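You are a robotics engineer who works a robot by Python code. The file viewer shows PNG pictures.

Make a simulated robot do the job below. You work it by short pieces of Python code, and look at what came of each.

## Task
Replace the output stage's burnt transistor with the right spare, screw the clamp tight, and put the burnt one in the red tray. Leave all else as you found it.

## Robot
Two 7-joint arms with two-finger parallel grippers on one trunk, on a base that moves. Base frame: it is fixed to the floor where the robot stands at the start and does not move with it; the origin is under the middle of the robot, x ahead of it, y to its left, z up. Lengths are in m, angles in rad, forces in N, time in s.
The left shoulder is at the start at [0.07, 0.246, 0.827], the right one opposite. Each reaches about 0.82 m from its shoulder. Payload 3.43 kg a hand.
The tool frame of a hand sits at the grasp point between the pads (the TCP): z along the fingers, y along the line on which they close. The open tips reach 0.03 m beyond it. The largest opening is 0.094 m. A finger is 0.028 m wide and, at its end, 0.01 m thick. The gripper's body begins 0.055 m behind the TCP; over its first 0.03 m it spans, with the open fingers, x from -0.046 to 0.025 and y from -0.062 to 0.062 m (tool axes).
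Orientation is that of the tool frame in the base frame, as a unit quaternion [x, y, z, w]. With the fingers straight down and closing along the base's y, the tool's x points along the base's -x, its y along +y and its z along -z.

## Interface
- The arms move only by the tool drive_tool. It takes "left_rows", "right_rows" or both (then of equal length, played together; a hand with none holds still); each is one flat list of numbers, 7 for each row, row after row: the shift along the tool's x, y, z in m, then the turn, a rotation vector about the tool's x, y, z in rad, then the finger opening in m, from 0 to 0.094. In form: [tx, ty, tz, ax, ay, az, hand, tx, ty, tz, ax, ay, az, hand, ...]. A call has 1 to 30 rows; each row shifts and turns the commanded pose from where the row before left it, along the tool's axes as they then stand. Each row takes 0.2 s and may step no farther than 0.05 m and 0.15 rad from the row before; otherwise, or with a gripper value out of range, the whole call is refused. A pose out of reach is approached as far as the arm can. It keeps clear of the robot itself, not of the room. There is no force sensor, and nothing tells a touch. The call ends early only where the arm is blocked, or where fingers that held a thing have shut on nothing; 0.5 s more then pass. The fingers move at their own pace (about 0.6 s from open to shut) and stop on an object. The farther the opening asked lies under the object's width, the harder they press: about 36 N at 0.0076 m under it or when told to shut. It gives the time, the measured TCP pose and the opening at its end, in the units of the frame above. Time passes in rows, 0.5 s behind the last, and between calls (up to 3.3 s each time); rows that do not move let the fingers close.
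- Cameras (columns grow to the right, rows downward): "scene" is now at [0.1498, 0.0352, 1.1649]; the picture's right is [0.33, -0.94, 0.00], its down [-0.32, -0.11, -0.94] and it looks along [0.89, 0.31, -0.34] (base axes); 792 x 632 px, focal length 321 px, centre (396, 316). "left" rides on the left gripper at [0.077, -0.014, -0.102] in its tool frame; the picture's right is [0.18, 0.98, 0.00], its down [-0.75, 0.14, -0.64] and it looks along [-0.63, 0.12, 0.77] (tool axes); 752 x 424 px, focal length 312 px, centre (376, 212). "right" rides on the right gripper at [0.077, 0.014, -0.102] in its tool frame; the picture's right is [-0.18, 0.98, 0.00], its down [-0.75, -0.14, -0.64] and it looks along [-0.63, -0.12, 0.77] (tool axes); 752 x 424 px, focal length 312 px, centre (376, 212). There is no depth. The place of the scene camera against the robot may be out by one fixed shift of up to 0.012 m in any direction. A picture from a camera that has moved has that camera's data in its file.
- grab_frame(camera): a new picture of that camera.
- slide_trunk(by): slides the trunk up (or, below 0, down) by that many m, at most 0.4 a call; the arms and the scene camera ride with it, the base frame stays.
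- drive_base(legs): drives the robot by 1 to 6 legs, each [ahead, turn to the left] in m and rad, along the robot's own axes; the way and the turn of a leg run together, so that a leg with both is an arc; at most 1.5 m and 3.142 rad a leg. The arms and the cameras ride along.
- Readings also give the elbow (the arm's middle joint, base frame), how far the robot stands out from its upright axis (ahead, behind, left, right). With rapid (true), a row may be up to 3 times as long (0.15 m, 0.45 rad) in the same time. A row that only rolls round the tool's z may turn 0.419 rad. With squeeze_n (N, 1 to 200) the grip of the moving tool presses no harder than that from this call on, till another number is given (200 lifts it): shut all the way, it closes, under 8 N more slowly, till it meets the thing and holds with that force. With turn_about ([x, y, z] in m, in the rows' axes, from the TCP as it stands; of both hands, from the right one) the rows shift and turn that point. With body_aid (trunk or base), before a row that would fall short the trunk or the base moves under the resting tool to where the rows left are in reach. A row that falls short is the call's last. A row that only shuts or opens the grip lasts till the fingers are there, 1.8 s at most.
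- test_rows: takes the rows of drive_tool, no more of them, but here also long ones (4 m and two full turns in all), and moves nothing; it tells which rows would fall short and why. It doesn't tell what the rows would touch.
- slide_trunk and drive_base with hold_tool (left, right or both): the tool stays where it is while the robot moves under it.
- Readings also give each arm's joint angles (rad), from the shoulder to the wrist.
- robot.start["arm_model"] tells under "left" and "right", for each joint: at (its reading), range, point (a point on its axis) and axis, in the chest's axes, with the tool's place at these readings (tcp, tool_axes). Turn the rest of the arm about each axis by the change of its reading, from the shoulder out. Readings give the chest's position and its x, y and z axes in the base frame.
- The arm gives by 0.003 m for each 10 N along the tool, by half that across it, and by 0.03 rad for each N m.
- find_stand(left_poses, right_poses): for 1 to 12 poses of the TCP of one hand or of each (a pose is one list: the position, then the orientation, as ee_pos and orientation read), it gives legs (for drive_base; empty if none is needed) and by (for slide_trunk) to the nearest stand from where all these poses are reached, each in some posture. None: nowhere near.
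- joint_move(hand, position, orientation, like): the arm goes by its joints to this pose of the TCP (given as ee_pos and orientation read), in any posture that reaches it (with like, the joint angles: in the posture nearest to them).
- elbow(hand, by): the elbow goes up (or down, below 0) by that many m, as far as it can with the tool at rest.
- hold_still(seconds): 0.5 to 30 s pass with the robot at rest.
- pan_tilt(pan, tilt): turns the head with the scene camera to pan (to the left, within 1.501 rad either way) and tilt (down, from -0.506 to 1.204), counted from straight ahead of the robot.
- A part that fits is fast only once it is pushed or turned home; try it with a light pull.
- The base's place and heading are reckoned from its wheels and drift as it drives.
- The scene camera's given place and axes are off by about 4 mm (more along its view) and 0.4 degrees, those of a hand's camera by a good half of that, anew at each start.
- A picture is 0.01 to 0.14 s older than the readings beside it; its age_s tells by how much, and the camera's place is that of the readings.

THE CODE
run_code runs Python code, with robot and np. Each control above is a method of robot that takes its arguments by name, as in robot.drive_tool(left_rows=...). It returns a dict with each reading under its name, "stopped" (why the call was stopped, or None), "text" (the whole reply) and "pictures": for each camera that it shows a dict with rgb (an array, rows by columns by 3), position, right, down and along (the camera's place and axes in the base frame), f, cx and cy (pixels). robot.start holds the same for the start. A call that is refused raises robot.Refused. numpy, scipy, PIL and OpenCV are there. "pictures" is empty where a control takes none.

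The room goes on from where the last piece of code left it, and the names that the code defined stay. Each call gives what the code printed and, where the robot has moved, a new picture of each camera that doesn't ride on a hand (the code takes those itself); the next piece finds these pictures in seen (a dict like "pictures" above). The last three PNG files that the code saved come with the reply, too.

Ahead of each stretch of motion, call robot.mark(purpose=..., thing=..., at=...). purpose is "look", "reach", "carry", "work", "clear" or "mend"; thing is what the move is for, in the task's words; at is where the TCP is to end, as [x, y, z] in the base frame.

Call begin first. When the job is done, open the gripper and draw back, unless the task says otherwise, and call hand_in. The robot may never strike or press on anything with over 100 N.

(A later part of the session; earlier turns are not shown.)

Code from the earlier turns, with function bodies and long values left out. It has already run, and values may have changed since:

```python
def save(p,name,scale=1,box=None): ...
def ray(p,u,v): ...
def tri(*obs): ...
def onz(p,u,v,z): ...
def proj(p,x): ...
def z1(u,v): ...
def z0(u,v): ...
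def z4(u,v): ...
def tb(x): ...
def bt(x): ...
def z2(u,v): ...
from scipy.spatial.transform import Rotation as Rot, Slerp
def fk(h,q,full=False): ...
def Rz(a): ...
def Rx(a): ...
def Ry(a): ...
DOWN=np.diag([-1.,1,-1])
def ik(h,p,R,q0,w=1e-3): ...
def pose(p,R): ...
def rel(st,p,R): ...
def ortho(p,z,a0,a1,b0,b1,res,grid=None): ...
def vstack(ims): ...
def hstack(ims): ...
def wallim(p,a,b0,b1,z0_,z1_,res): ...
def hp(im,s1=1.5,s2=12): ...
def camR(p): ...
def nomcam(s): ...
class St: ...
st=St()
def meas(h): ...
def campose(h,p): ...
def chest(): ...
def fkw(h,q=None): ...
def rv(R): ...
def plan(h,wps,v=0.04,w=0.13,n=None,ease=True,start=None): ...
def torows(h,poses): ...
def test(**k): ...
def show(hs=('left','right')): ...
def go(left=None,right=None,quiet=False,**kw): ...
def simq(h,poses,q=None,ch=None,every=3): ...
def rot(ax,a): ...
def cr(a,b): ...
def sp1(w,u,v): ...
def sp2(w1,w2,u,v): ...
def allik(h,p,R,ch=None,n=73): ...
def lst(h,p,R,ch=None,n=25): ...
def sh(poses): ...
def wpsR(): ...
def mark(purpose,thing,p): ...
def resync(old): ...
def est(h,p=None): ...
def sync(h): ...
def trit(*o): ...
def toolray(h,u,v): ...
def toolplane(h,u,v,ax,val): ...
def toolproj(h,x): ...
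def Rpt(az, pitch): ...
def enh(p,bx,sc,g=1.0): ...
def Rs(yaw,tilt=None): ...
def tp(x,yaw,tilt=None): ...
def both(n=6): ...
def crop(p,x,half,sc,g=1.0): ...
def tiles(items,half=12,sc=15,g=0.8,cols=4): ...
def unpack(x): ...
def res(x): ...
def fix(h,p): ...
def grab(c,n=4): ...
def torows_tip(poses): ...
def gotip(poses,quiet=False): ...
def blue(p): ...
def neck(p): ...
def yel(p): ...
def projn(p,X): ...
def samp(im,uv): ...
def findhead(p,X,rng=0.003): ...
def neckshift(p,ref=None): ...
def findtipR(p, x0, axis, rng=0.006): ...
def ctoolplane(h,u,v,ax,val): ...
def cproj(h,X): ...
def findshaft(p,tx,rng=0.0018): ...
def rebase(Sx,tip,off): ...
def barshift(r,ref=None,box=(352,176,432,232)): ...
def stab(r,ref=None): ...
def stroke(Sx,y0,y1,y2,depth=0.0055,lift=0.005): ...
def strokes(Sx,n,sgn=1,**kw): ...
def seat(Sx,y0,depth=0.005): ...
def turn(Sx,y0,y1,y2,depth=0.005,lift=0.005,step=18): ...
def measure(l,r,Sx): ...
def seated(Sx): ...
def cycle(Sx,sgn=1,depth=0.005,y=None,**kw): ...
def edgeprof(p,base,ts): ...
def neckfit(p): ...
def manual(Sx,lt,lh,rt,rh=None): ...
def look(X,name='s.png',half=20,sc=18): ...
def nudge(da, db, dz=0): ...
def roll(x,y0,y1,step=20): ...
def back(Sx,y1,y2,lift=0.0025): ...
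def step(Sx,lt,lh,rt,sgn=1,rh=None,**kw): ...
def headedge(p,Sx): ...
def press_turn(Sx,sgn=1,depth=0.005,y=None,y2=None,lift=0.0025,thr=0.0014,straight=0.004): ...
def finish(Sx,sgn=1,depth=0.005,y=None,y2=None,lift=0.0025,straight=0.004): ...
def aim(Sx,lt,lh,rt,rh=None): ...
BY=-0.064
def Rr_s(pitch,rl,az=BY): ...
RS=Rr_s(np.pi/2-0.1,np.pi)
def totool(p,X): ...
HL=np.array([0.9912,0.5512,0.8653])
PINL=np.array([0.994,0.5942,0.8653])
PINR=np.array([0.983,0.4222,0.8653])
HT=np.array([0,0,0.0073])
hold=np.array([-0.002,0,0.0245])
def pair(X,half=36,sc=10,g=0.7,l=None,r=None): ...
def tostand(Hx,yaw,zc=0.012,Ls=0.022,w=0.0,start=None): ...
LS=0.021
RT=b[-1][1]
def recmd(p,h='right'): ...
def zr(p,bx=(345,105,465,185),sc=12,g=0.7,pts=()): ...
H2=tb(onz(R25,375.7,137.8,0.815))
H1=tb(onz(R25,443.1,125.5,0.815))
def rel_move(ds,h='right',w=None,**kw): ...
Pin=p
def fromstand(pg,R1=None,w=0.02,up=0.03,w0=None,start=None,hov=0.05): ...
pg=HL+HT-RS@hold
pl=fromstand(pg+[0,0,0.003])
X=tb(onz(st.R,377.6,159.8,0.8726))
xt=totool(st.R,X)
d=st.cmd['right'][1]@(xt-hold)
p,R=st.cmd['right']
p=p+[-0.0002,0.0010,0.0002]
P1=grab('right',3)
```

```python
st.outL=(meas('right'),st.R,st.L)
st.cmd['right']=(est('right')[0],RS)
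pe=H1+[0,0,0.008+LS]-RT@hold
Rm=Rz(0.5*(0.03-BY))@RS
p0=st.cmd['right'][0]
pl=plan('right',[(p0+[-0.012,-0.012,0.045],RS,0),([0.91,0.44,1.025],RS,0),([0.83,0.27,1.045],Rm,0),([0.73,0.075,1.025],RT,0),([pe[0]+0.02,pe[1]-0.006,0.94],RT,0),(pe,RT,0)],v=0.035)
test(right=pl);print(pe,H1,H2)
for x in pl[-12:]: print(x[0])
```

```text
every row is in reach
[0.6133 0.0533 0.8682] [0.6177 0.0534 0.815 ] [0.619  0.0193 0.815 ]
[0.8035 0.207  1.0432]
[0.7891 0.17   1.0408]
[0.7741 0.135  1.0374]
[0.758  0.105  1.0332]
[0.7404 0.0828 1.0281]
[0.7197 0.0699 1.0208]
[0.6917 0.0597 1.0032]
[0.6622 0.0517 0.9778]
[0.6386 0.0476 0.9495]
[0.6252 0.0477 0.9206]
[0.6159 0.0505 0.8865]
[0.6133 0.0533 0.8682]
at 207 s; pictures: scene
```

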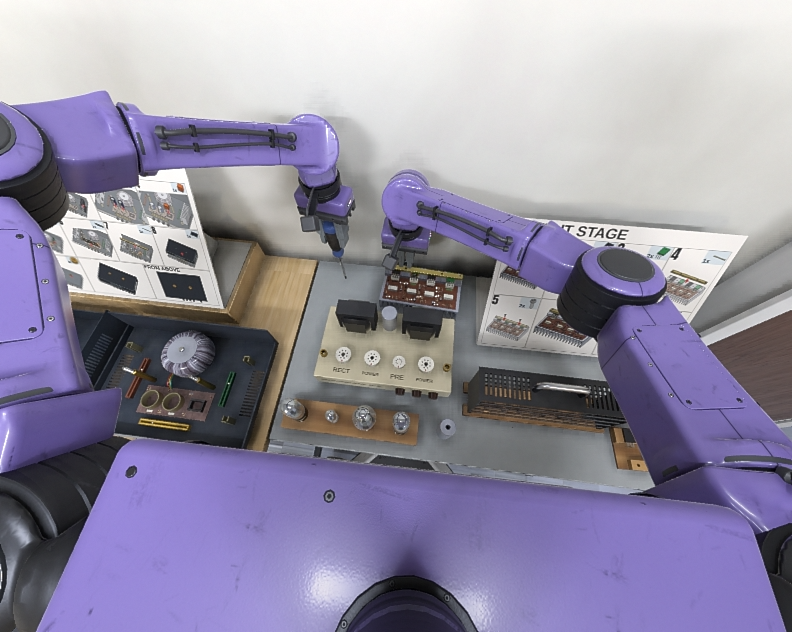

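```python
go(right=pl)
P1=grab('right',4)
print(P1['tool'])
zr(P1,(337,105,417,185),11,pts=[(377.2,145.7),proj(P1,bt(H1))]).save('a.png')
zr(P1,(257,85,457,205),5,pts=[proj(P1,bt(H2)),proj(P1,bt(H1))]).save('b.png')
```

```text
t 212.6
right p [0.6163 0.052  0.8661] err mm [ 3.0378 -1.2704 -2.0779] rot [ 0.0011 -0.0007  0.0017] w 0.008 q [1.529, 2.307, 0.88, 2.335, -1.812, -1.114, 0.456] elb [0.3109 0.0272 1.2366]
(array([0.6167, 0.0529, 0.8666]), array([[-0.9943, -0.0336,  0.1007],
       [-0.0332,  0.9994,  0.0056],
       [-0.1009,  0.0022, -0.9949]]))
at 213 s; pictures: scene, a.png, b.png
```

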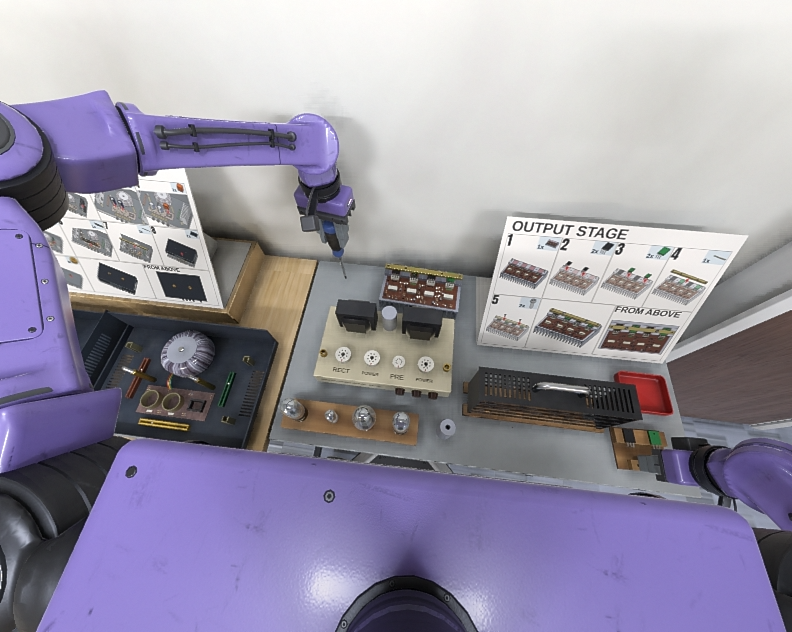

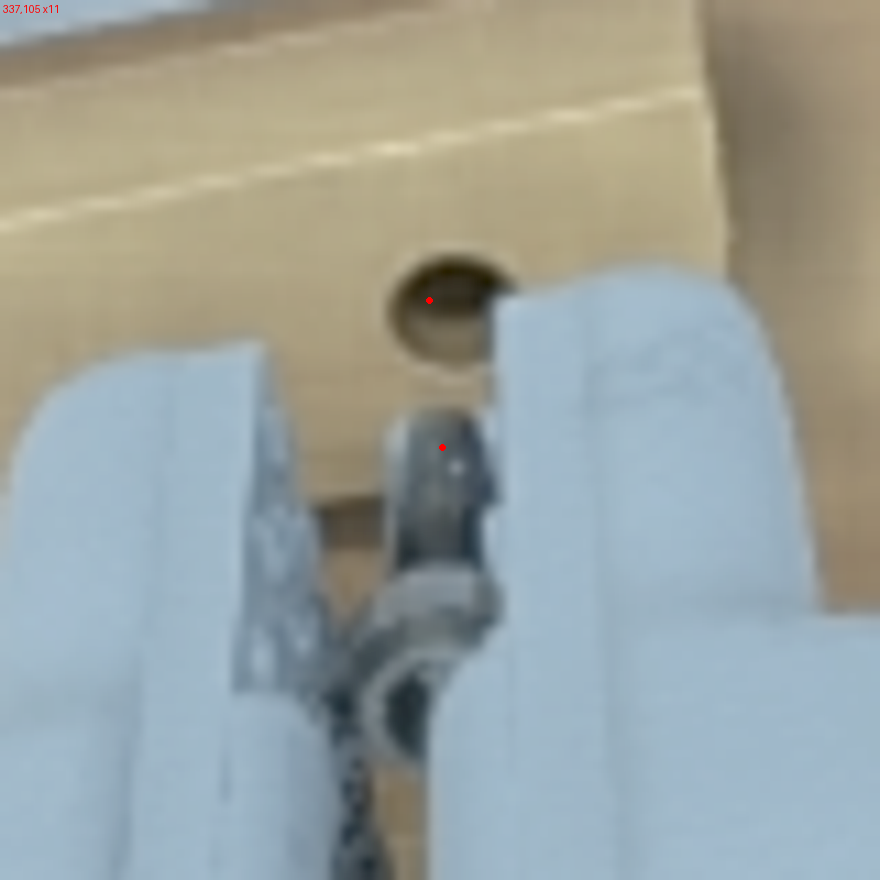

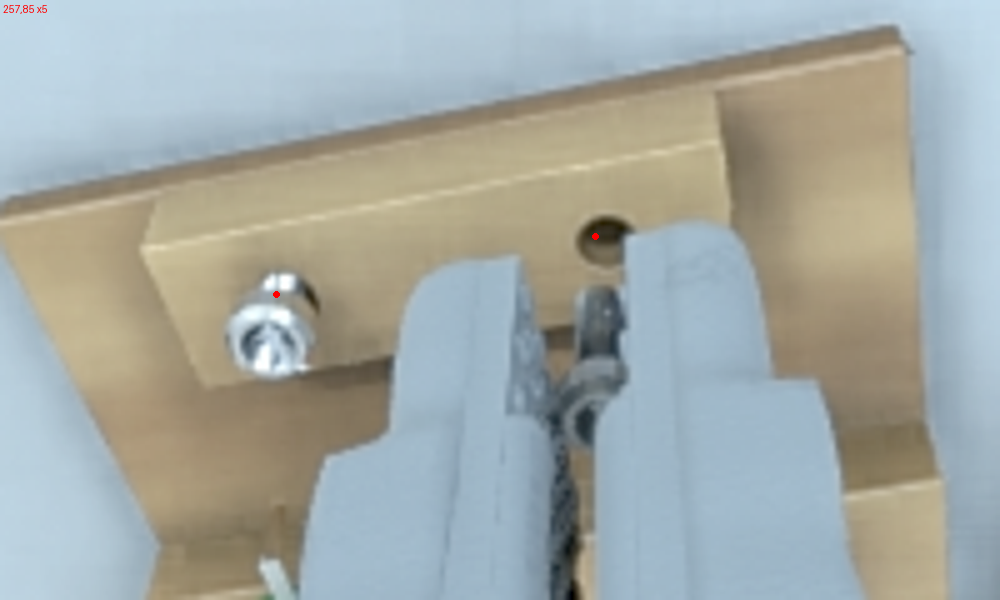

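```python
def holeoff(P,uv,z,tipuv=(377.3,146.0),tz=0.0454):
    X=tb(onz(P,uv[0],uv[1],z));t,R=P['tool'];tp_=t+R@ctoolplane('right',tipuv[0],tipuv[1],2,tz);print('hole',X,'tip',tp_,'d mm',(X-tp_)*1000);return X-tp_
d=holeoff(P1,(378.4,133.1),0.815)*1000
rel_move([(d[0],d[1],d[2]*0.4),(d[0],d[1],d[2]+1.5)])
P2=grab('right',4);print(P2['tool'][0])
zr(P2,(337,105,417,185),11,pts=[(377.3,146.0)]).save('a.png')
```

```text
hole [0.6184 0.0545 0.815 ] tip [0.6217 0.0533 0.8214] d mm [-3.3394  1.2272 -6.434 ]
t 213.3
right p [0.6115 0.0538 0.8621] err mm [ 1.557  -0.7128 -1.1439] rot [ 0.0012 -0.0007 -0.0003] w 0.008 q [1.529, 2.311, 0.86, 2.334, -1.834, -1.096, 0.454] elb [0.3093 0.0258 1.2362]
[0.612  0.0541 0.8632]
at 213 s; pictures: scene, a.png
```

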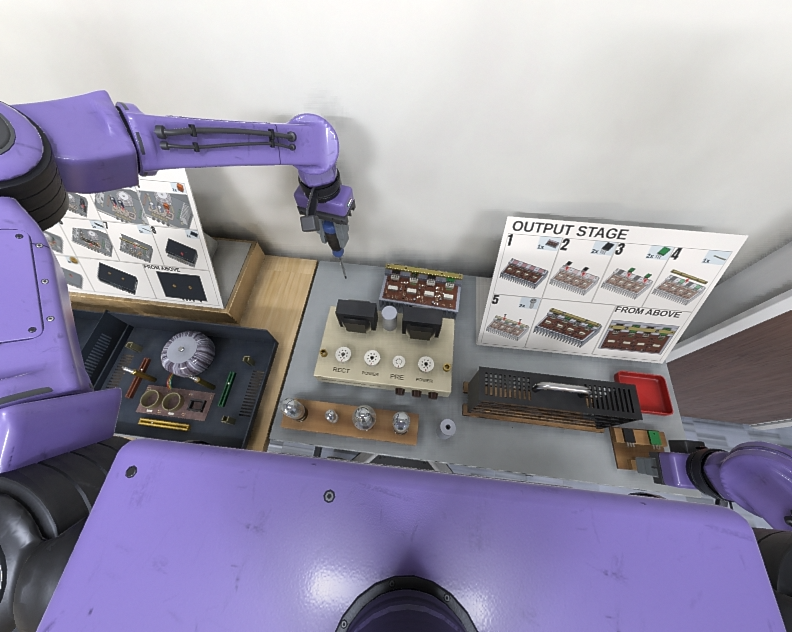

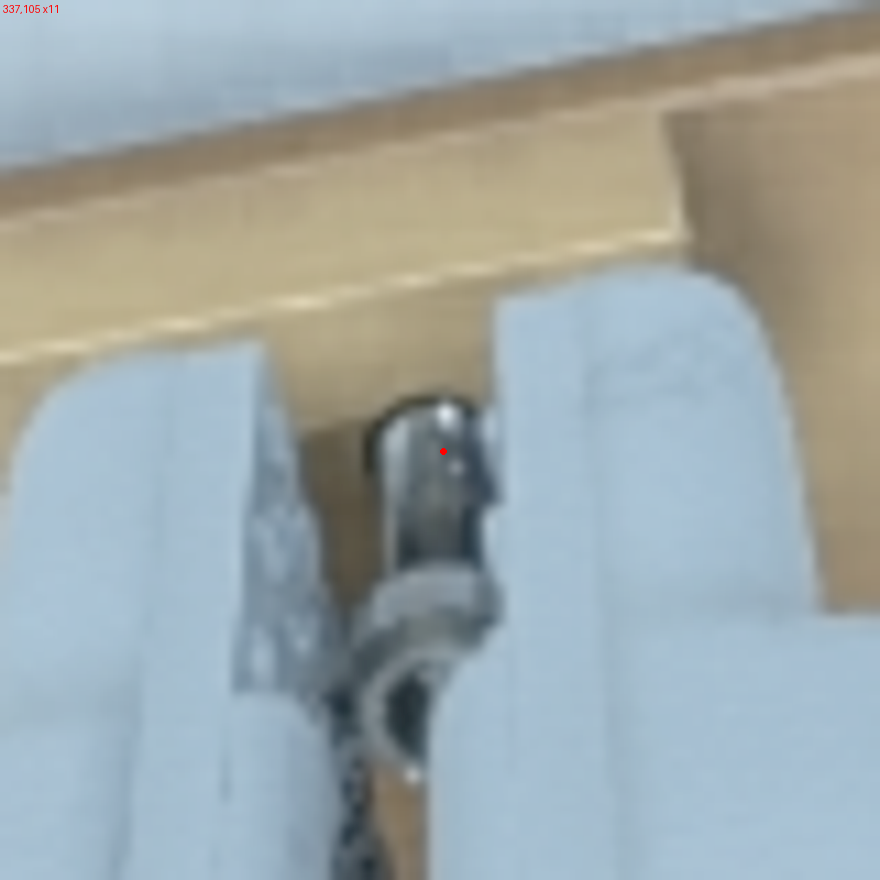

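```python
d=holeoff(P2,(376.1,145.8),0.8157)*1000
rel_move([(d[0],d[1],-0.8),(d[0],d[1],-3.5)])
P3=grab('right',4);print(P3['tool'][0])
zr(P3,(337,105,417,185),11,pts=[(377.3,146.0)]).save('a.png')
```

```text
hole [0.6184 0.0538 0.8157] tip [0.617  0.0546 0.8181] d mm [ 1.3752 -0.7734 -2.4131]
t 214.0
right p [0.6133 0.0524 0.8597] err mm [ 1.946  -1.2876 -0.0439] rot [ 0.0037 -0.0044  0.0038] w 0.008 q [1.534, 2.302, 0.852, 2.323, -1.838, -1.091, 0.456] elb [0.3144 0.0296 1.2331]
[0.6141 0.0533 0.8607]
at 214 s; pictures: scene, a.png
```

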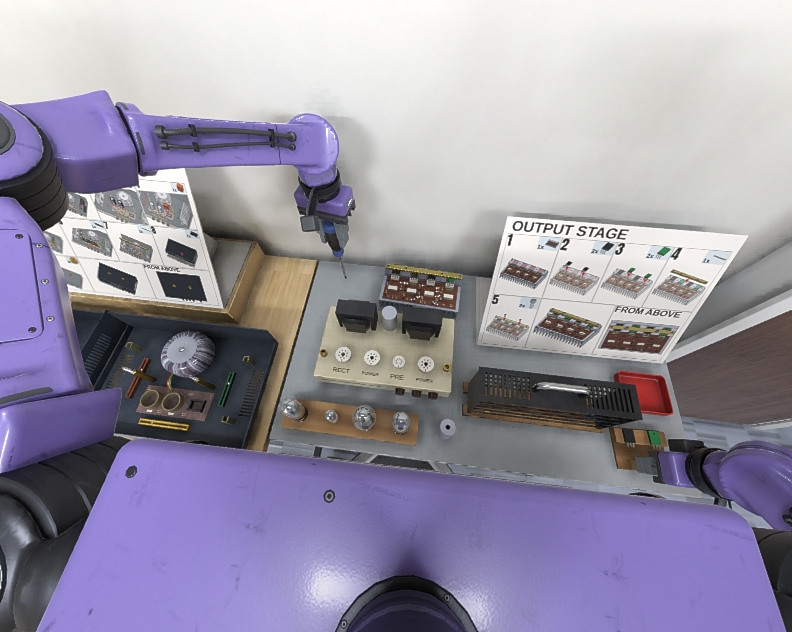

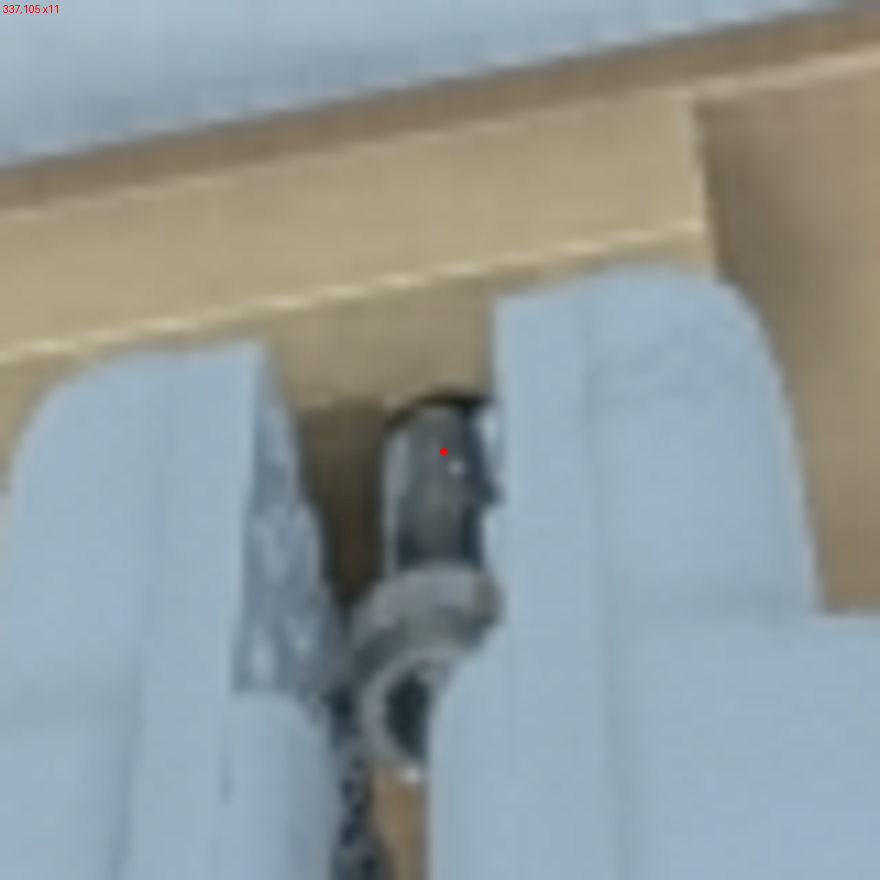

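```python
rel_move([(-0.4,0.3,-1),(-0.4,0.3,-4)])
P4=grab('right',4);print(P4['tool'][0])
hstack([zr(x,(337,105,417,185),8,pts=[(377.3,146.0)]) for x in (P4,Pin)]).save('a.png')
```

```text
t 214.8
right p [0.6138 0.0531 0.8559] err mm [ 2.8719 -0.9069  0.1561] rot [ 0.0037 -0.0044  0.0038] w 0.008 q [1.541, 2.292, 0.834, 2.314, -1.854, -1.08, 0.463] elb [0.3202 0.0253 1.2341]
[0.6139 0.0539 0.8565]
at 215 s; pictures: scene, a.png
```

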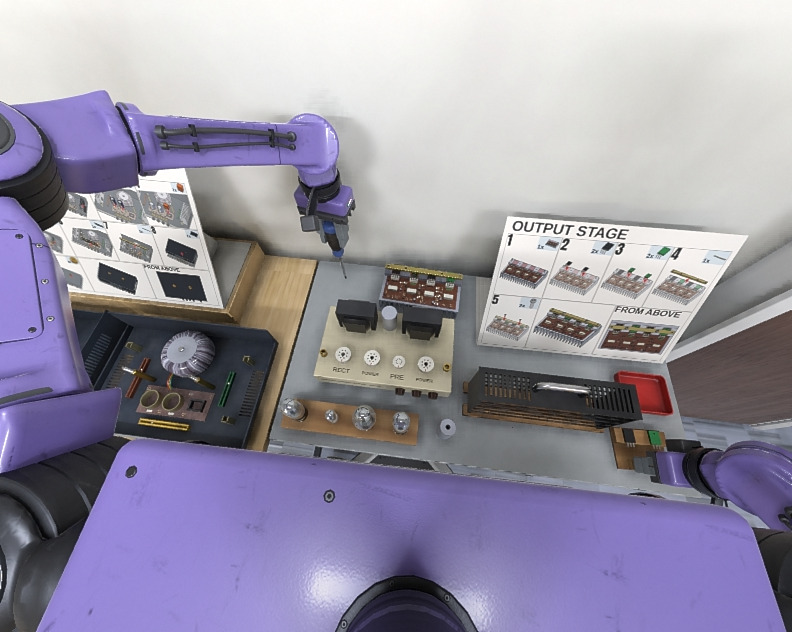

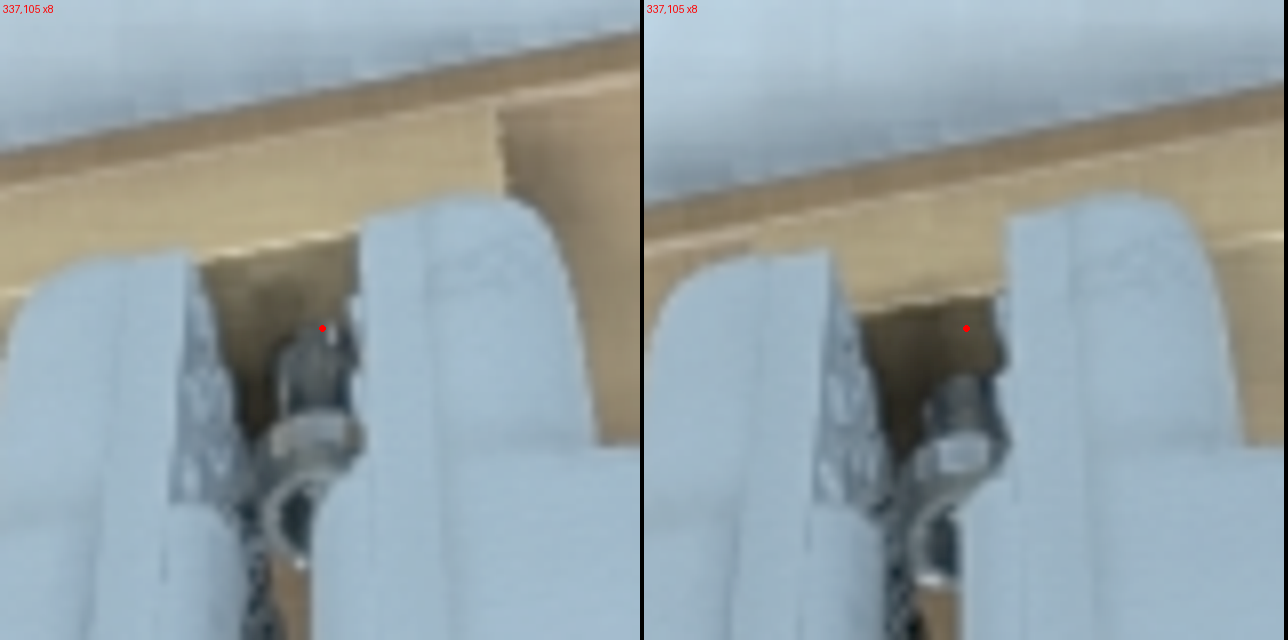

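```python
rel_move([(-0.5,0,-2),(-0.8,0,-4.5)])
P5=grab('right',3)
mark('clear','left clamp screw',st.cmd['right'][0])
rel_move([(0,0,0)],w=0.02)
P6=grab('right',4);st.scr1=(st.cmd['right'],meas('right'),P6)
hstack([zr(x,(337,110,417,190),7) for x in (P5,P6,st.scr2[2])]).save('a.png')
st.L=grab('left',6)
c=proj(st.L,bt([0.97,0.51,0.86]));print(c)
zr(st.L,(40,20,300,190),5).save('b.png')
zr(st.outL[1],(150,0,550,260),3.5).save('c.png') if False else save(st.outL[1],'c.png',2)
```

```text
t 215.7
right p [0.6125 0.0529 0.8504] err mm [ 2.3695 -1.0905 -0.8439] rot [ 0.0037 -0.0044  0.0038] w 0.008 q [1.546, 2.285, 0.819, 2.304, -1.868, -1.066, 0.461] elb [0.318  0.023  1.2296]
t 216.2
right p [0.6126 0.0528 0.8502] err mm [ 2.4941 -1.1574 -1.0439] rot [ 0.0011 -0.0007  0.0017] w 0.0204 q [1.546, 2.283, 0.817, 2.304, -1.868, -1.066, 0.463] elb [0.3173 0.0224 1.2298]
[123.2258  85.2785]
at 216 s; pictures: scene, a.png, b.png, c.png
```

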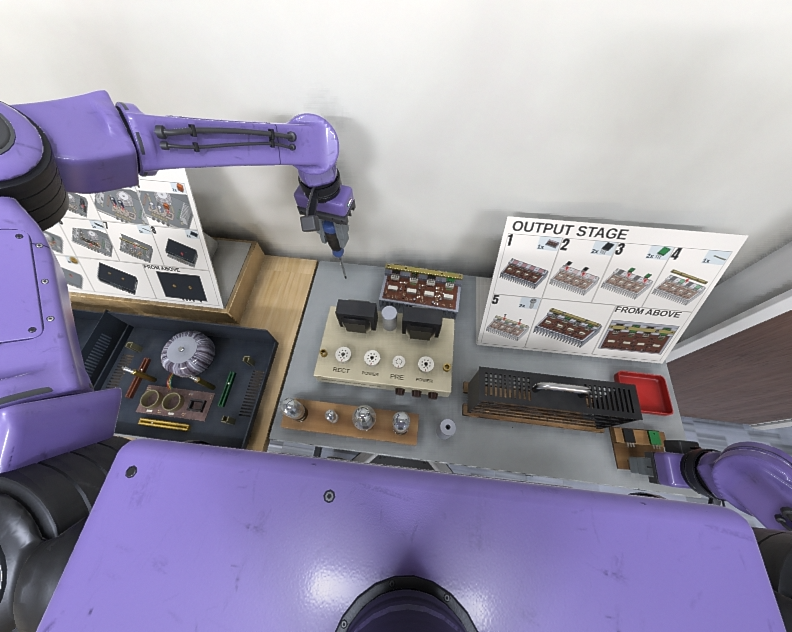

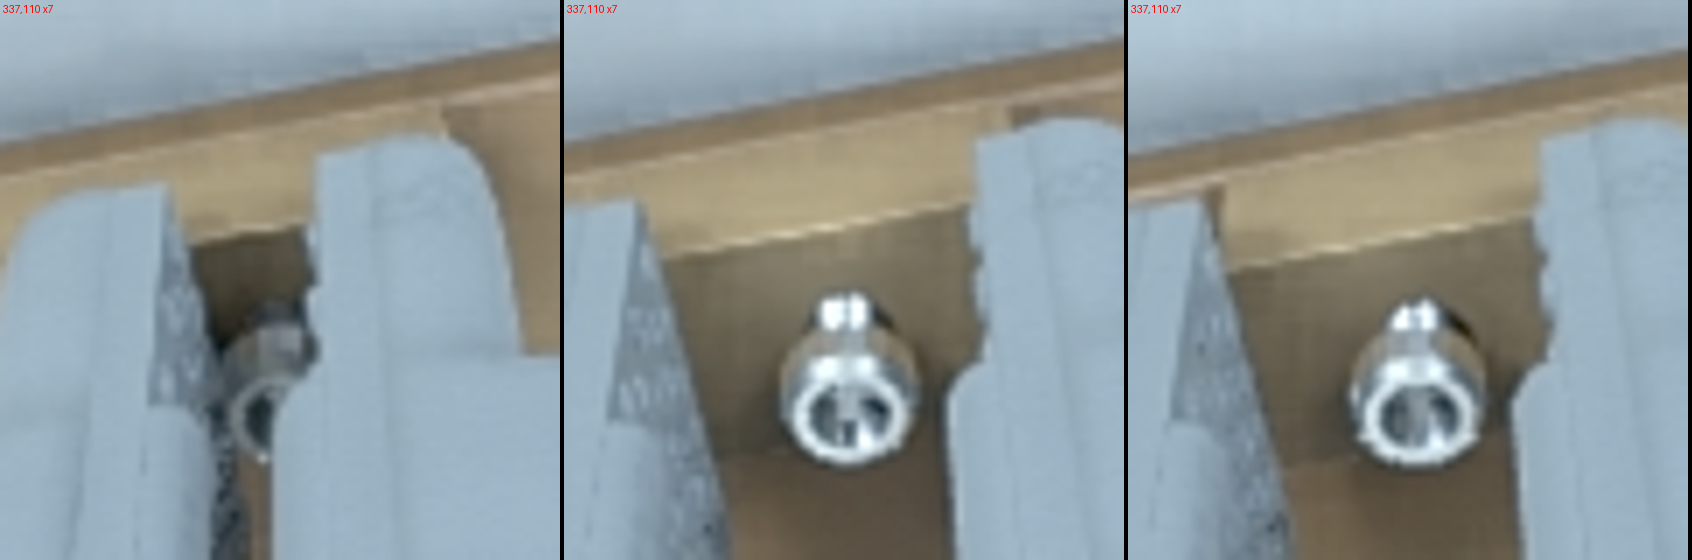

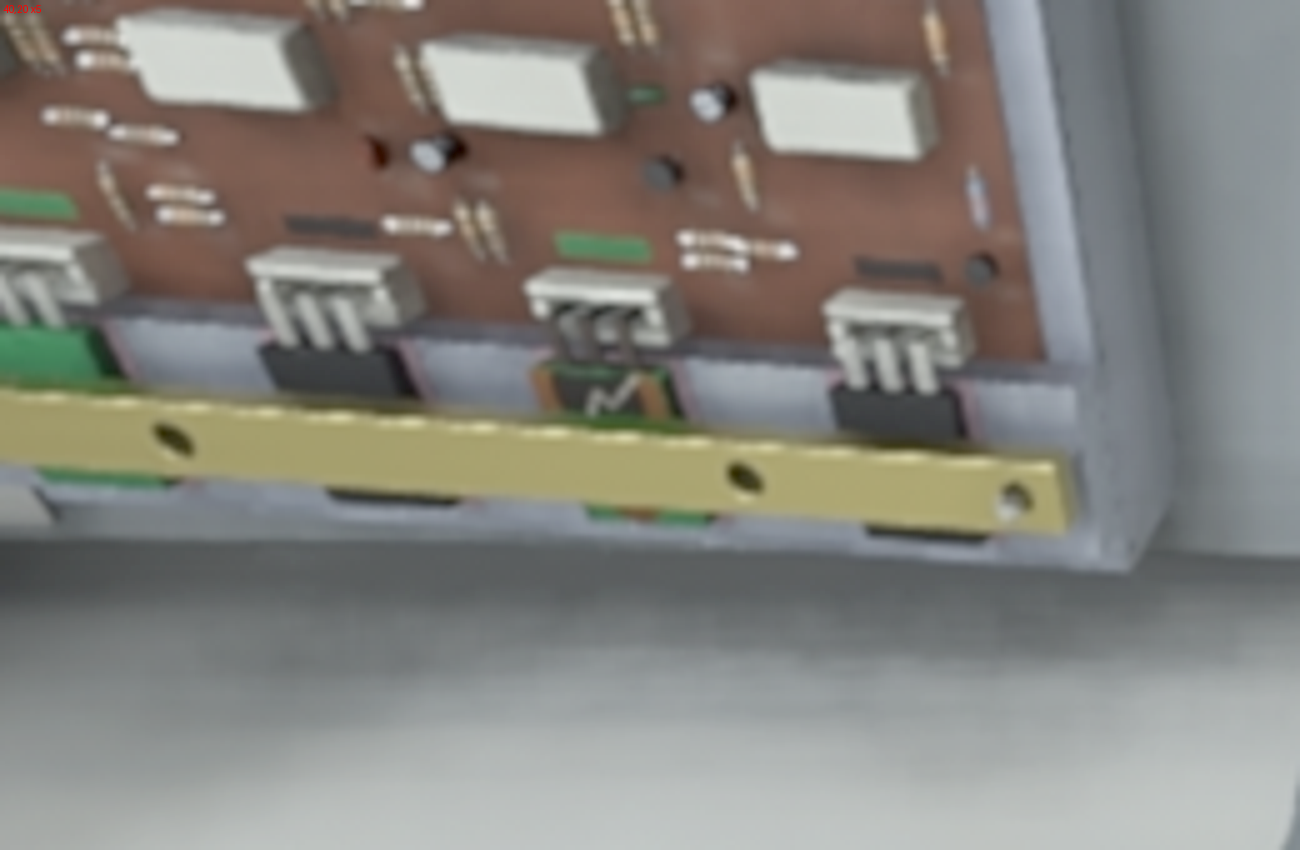

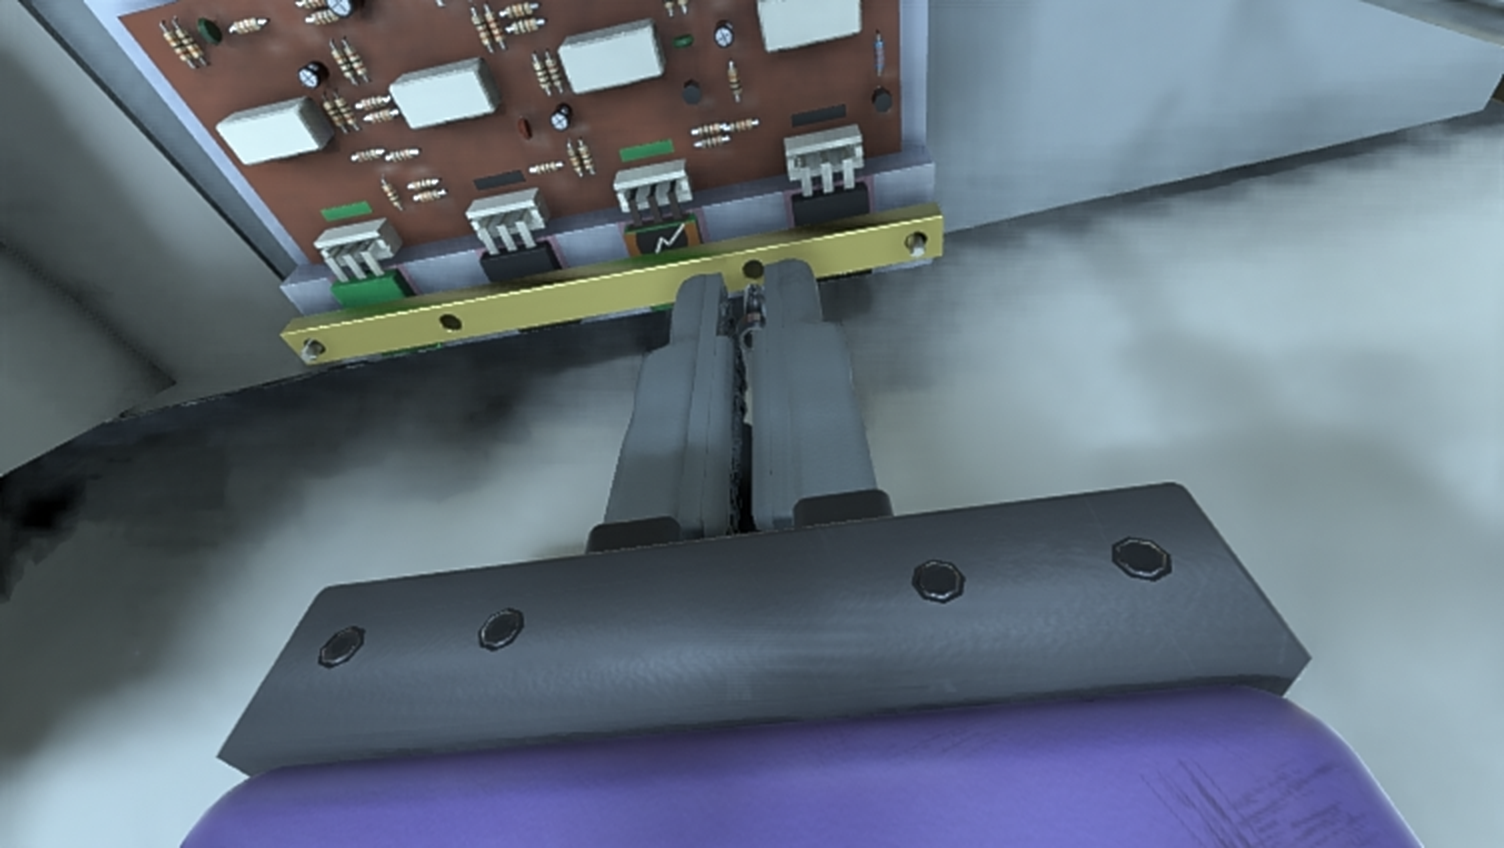

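```python
st.Lbar=st.L
PL=st.outL[2];PR=st.outL[1];t,R=PR['tool']
pts=[proj(PL,bt(t+R@np.array([x,y,z]))) for x in (-0.014,-0.007,0.007,0.014) for y in (0.004,0.014) for z in (0.03,0.0)]
zr(PL,(90,80,210,190),8,pts=pts).save('a.png')
o=[ortho(PR,0.8653,P[0]-0.012,P[0]+0.012,P[1]-0.012,P[1]+0.012,0.00005,0.002) for P in (PINL,HL,PINR)]
hstack(o).save('b.png')
for j in robot.start['arm_model']['right']['joints'] if 'joints' in robot.start['arm_model']['right'] else []: print(j['range'])
print(robot.start['arm_model']['right'].keys())
print(ctoolplane('right',337+497/11,105+297/11,1,0.004),ctoolplane('right',337+262/11,105+342/11,1,-0.004),ctoolplane('right',337+497/11,105+297/11,2,0.03),ctoolplane('right',337+262/11,105+342/11,2,0.03))
```

```text
dict_keys(['at', 'range', 'point', 'axis', 'slides', 'tcp', 'tool_axes'])
[0.0077 0.004  0.0431] [ 0.016  -0.004   0.0251] [0.0139 0.0049 0.03  ] [ 0.0137 -0.0047  0.03  ]
at 216 s; pictures: a.png, b.png
```

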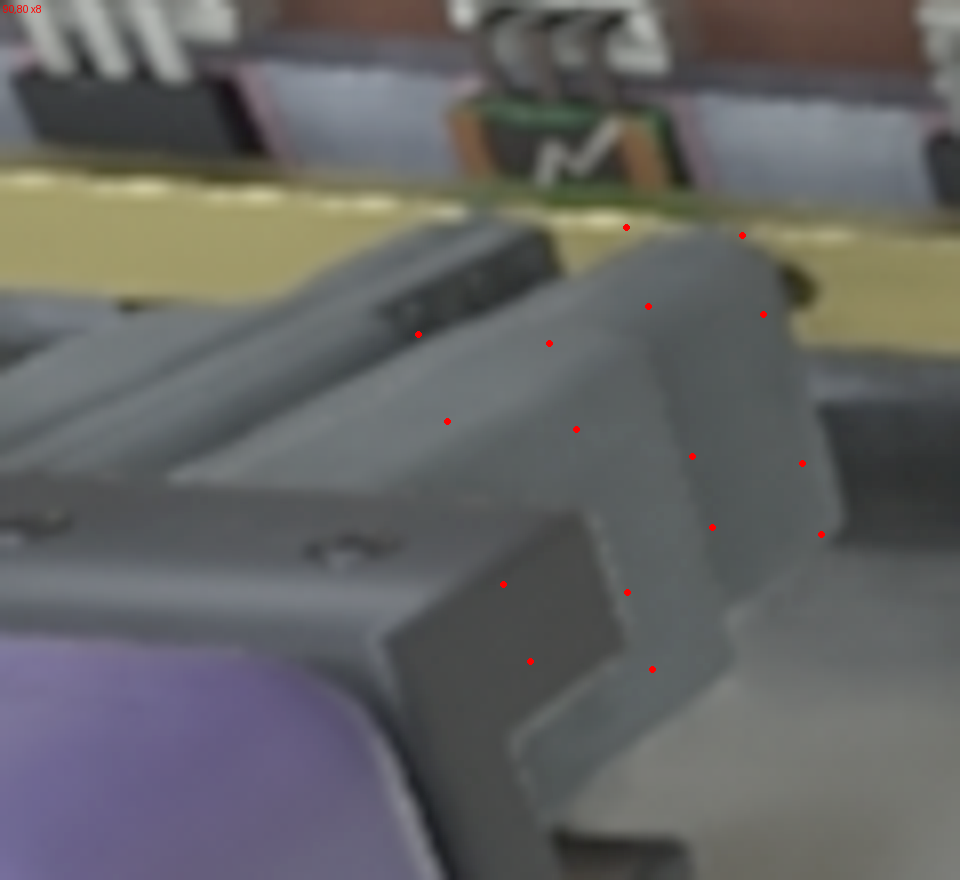

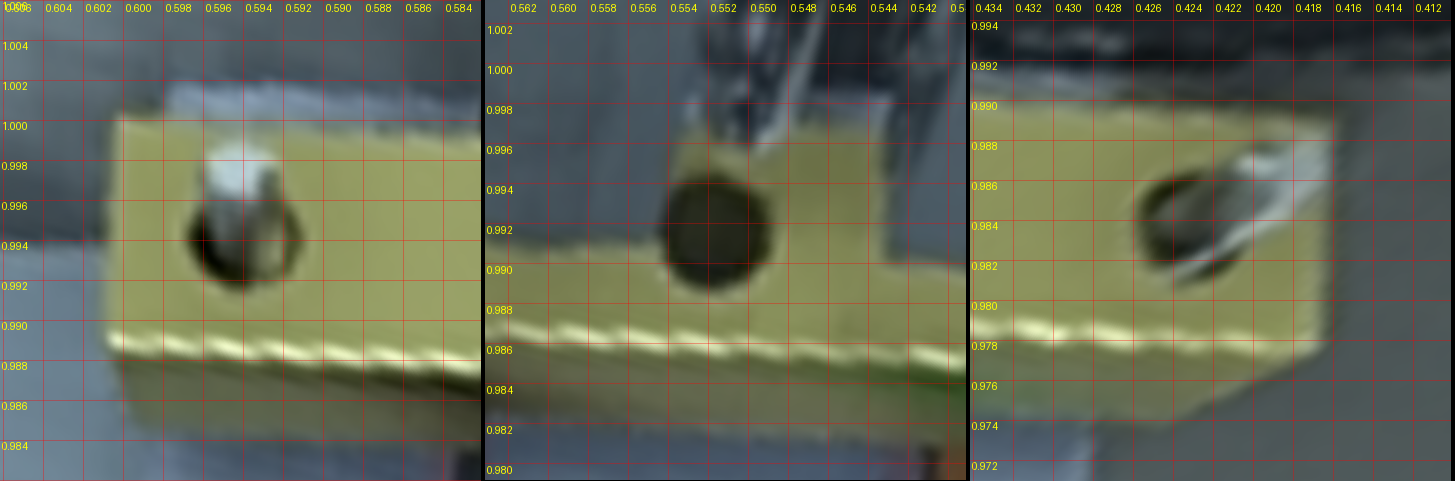

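```python
print(robot.start['arm_model']['right']['range'])
RB=Rz(BY)@Ry(-0.1)@Rz(np.pi/2)@DOWN
BC=np.array([0.9888,0.5087,0.8653])
pb=np.array([BC[0],BC[1],0.8602])-RB@[0,0,0.03]
p0=est('right')[0];st.cmd['right']=(p0,RT)
sl=Slerp([0,1],Rot.from_matrix([RT,RB]));S=lambda x:sl(x).as_matrix()
pl=plan('right',[(p0+[0,0,0.03],RT,0.02),([p0[0]+0.02,p0[1]-0.005,0.945],RT,0.02),([0.73,0.075,1.025],S(0.05),0.022),([0.83,0.27,1.045],S(0.45),0.024),([0.905,0.45,1.025],S(0.9),0.024),(pb+[-0.012,0,0.065],RB,0.024),(pb+[0,0,0.018],RB,0.024)],v=0.035)
print(len(pl),pb);test(right=pl);simq('right',pl)
```

```text
[[-1.15192, 2.96706], [-0.40143, 2.56563], [-2.56563, 2.56563], [0.03491, 2.51327], [-2.86234, 2.86234], [-2.86234, 2.86234], [-3.00197, 3.00197]]
25 [0.9858 0.5089 0.8901]
every row is in reach
0 [0.6128 0.0528 0.8673] [ 1.52  2.32  0.88  2.34 -1.82 -1.11  0.45] 0.0 [0.31 0.03 1.24]
3 [0.6432 0.0487 0.9605] [ 1.46  2.36  1.26  2.45 -1.45 -1.38  0.49] 0.0 [0.31 0.03 1.26]
6 [0.7248 0.0723 1.0232] [ 1.47  2.06  1.52  2.38 -1.19 -1.61  0.73] 0.0 [ 0.38 -0.01  1.26]
9 [0.7767 0.1389 1.0379] [ 1.48  1.76  1.58  2.36 -1.14 -1.71  0.8 ] 0.0 [ 0.47 -0.03  1.25]
12 [0.8189 0.244  1.0447] [ 1.51  1.35  1.59  2.3  -1.12 -1.81  0.92] 0.0 [ 0.59 -0.01  1.24]
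15 [0.8575 0.3419 1.0419] [ 1.51  0.95  1.59  2.11 -1.12 -1.85  0.82] 0.0 [0.68 0.04 1.24]
18 [0.8952 0.4348 1.0289] [ 1.47  0.59  1.6   1.84 -1.16 -1.87  0.57] 0.0 [0.75 0.13 1.22]
21 [0.9561 0.5003 0.9826] [ 1.37  0.29  1.62  1.4  -1.29 -1.8   0.24] 0.0 [0.77 0.21 1.19]
24 [0.9858 0.5089 0.9081] [ 1.26  0.16  1.59  1.12 -1.44 -1.63 -0.  ] 0.0 [0.77 0.25 1.16]
at 216 s; pictures: scene
```

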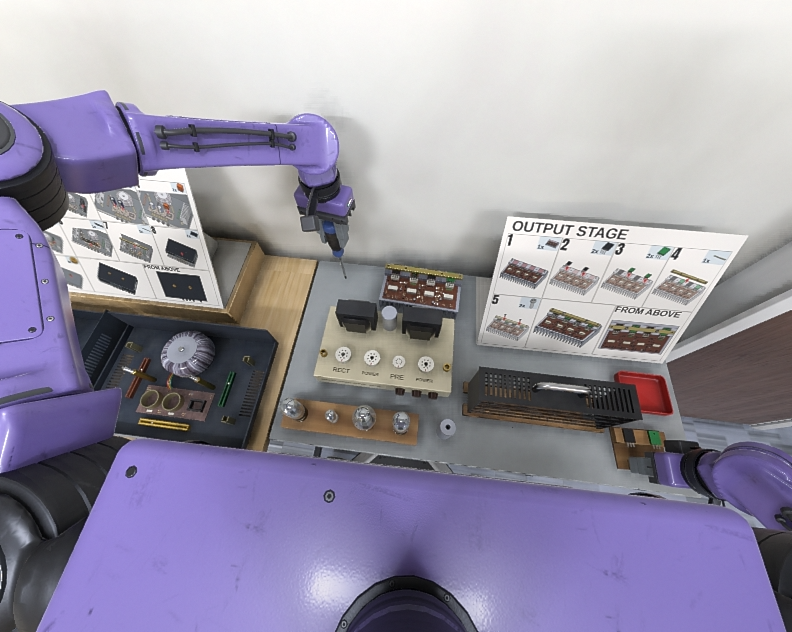

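```python
s=grab('scene',3);print(tb(onz(s,508,217,1.072)),tb(onz(s,477,343,0.80)))
assert tb(onz(s,508,217,1.072))[1]<0.38
S0=s
pl=plan('right',[(p0+[0,0,0.03],RT,0.02),([p0[0]+0.02,p0[1]-0.005,0.945],RT,0.02),([0.73,0.075,1.025],S(0.05),0.022),([0.83,0.27,1.045],S(0.45),0.024),([0.905,0.455,1.025],S(0.9),0.024),(pb+[-0.02,0,0.075],RB,0.024),(pb+[-0.004,0,0.03],RB,0.024)],v=0.035)
mark('reach','clamp bar',pb)
go(right=pl)
both(5);Bh=st.R
save(st.R,'a.png',2);zr(st.L,(40,20,300,190),5).save('b.png');print(st.R['tool'])
```

```text
[0.9842 0.3582 1.072 ] [0.8456 0.3538 0.8   ]
t 221.6
right p [0.9798 0.5098 0.9218] err mm [-2.0359  0.8609  1.7499] rot [ 0.0008 -0.0005  0.0009] w 0.0231 q [1.255, 0.175, 1.63, 1.176, -1.44, -1.688, 0.042] elb [0.7644 0.241  1.1567]
(array([0.9799, 0.5101, 0.9212]), array([[-0.0624, -0.9929,  0.1016],
       [-0.9981,  0.062 , -0.0074],
       [ 0.001 , -0.1019, -0.9948]]))
at 222 s; pictures: scene, a.png, b.png
```

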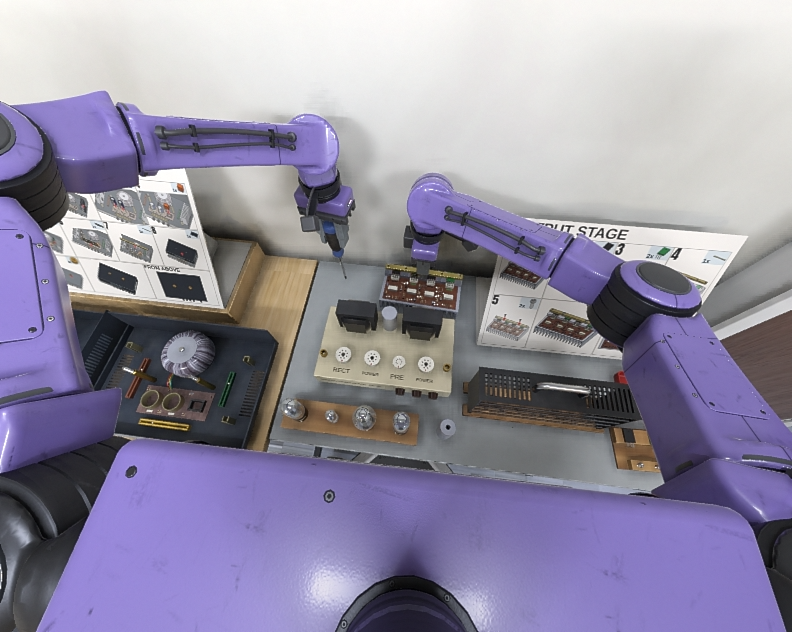

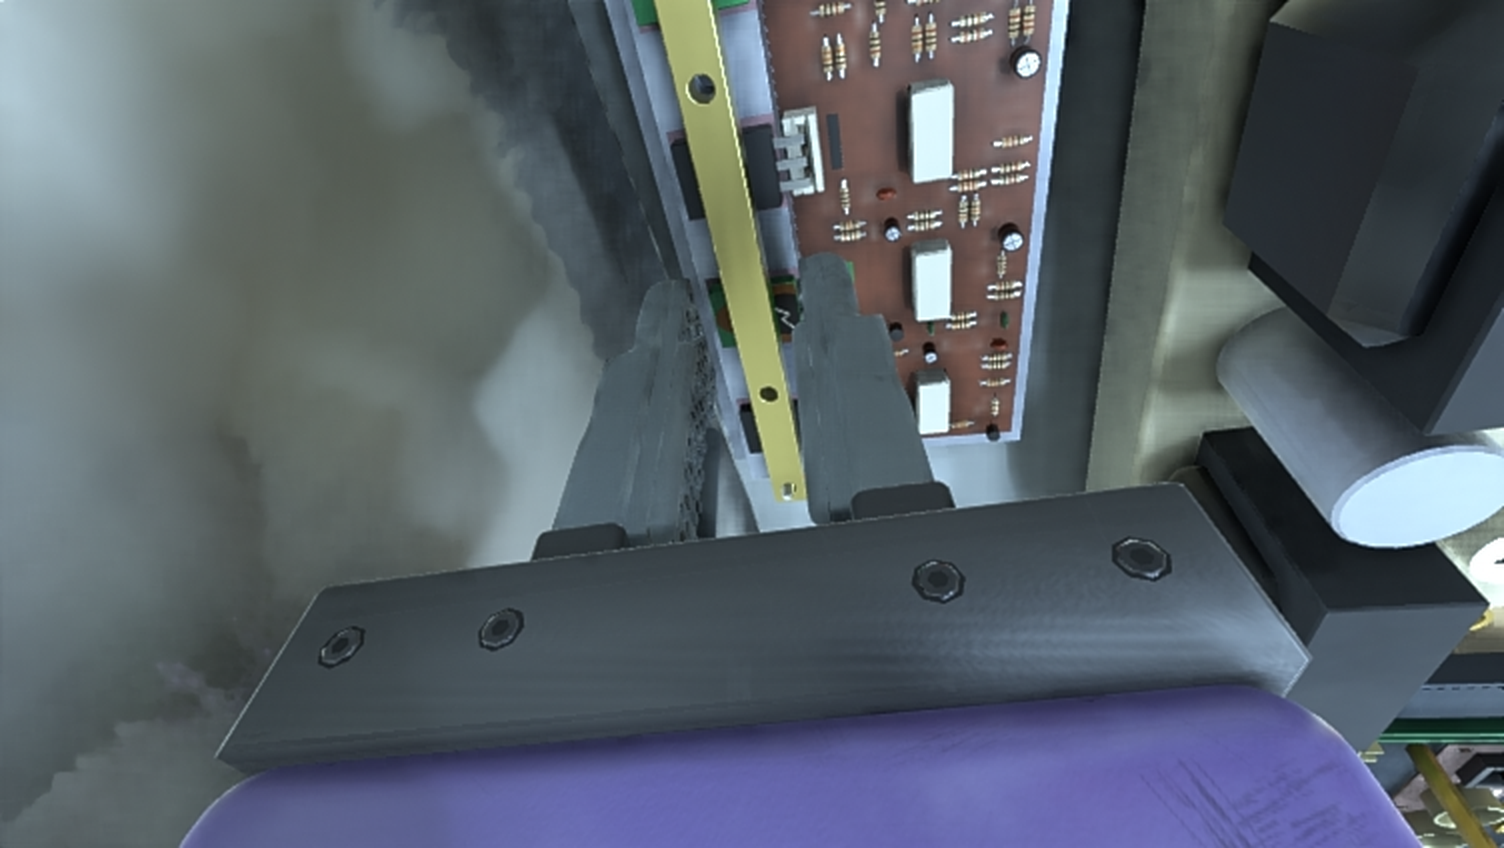

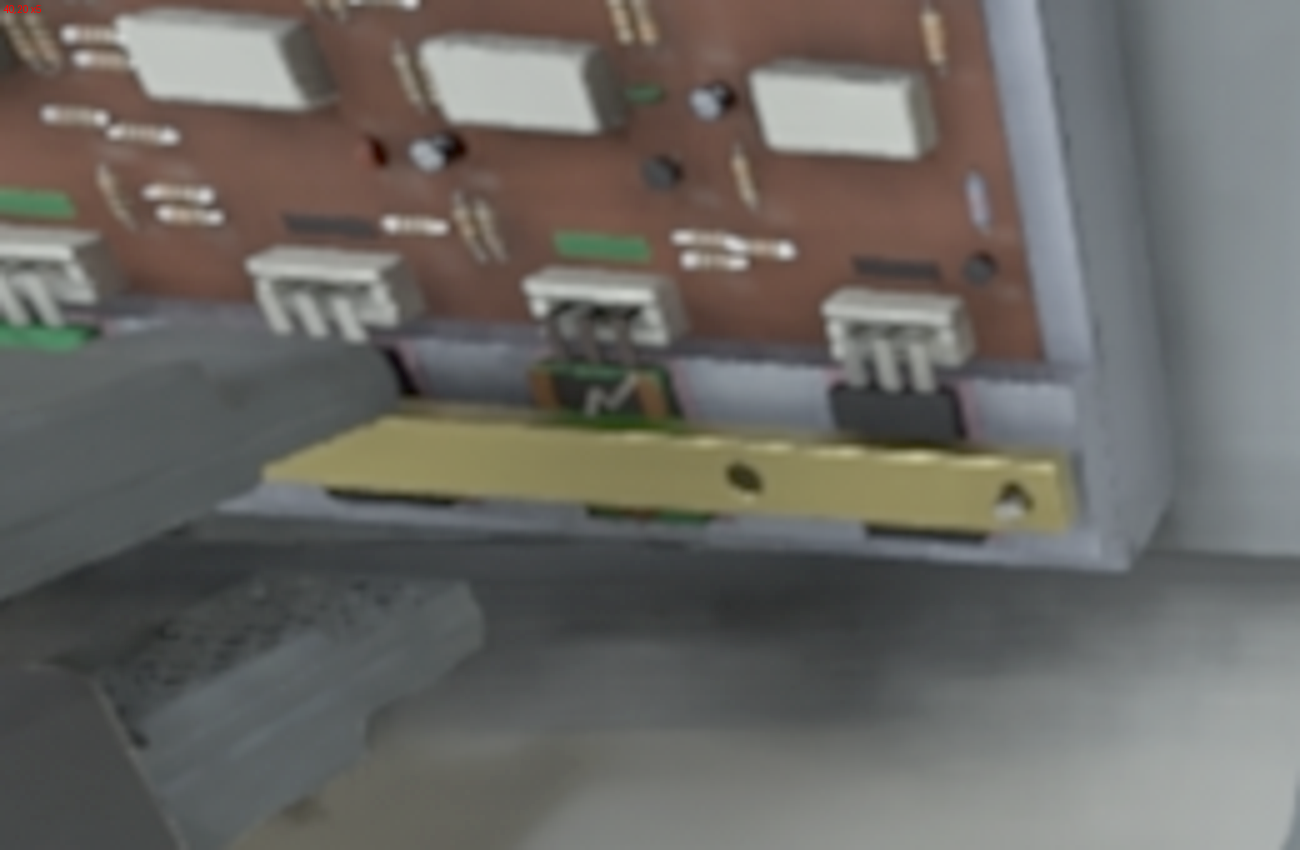

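```python
for z in (0.8643,0.8653,0.8663):
    a=tb(onz(Bh,350.75,44.25,z));b=tb(onz(Bh,384.25,197,z));print(z,a,b,np.linalg.norm(a-b),np.arctan2(-(b-a)[0],(b-a)[1]))
zr(S0,(325,285,455,350),10,1.0).save('a.png')
zr(Bh,(590,170,752,360),5,0.7).save('b.png')
```

```text
0.8643 [0.9864 0.4647 0.8643] [0.9916 0.5514 0.8643] 0.08690959699132618 -0.06027624568607264
0.8653 [0.9862 0.4645 0.8653] [0.9914 0.5507 0.8653] 0.08633953580701674 -0.060276245686069506
0.8663 [0.9859 0.4643 0.8663] [0.9911 0.5499 0.8663] 0.08576947462270758 -0.06027624568607001
at 222 s; pictures: a.png, b.png
```

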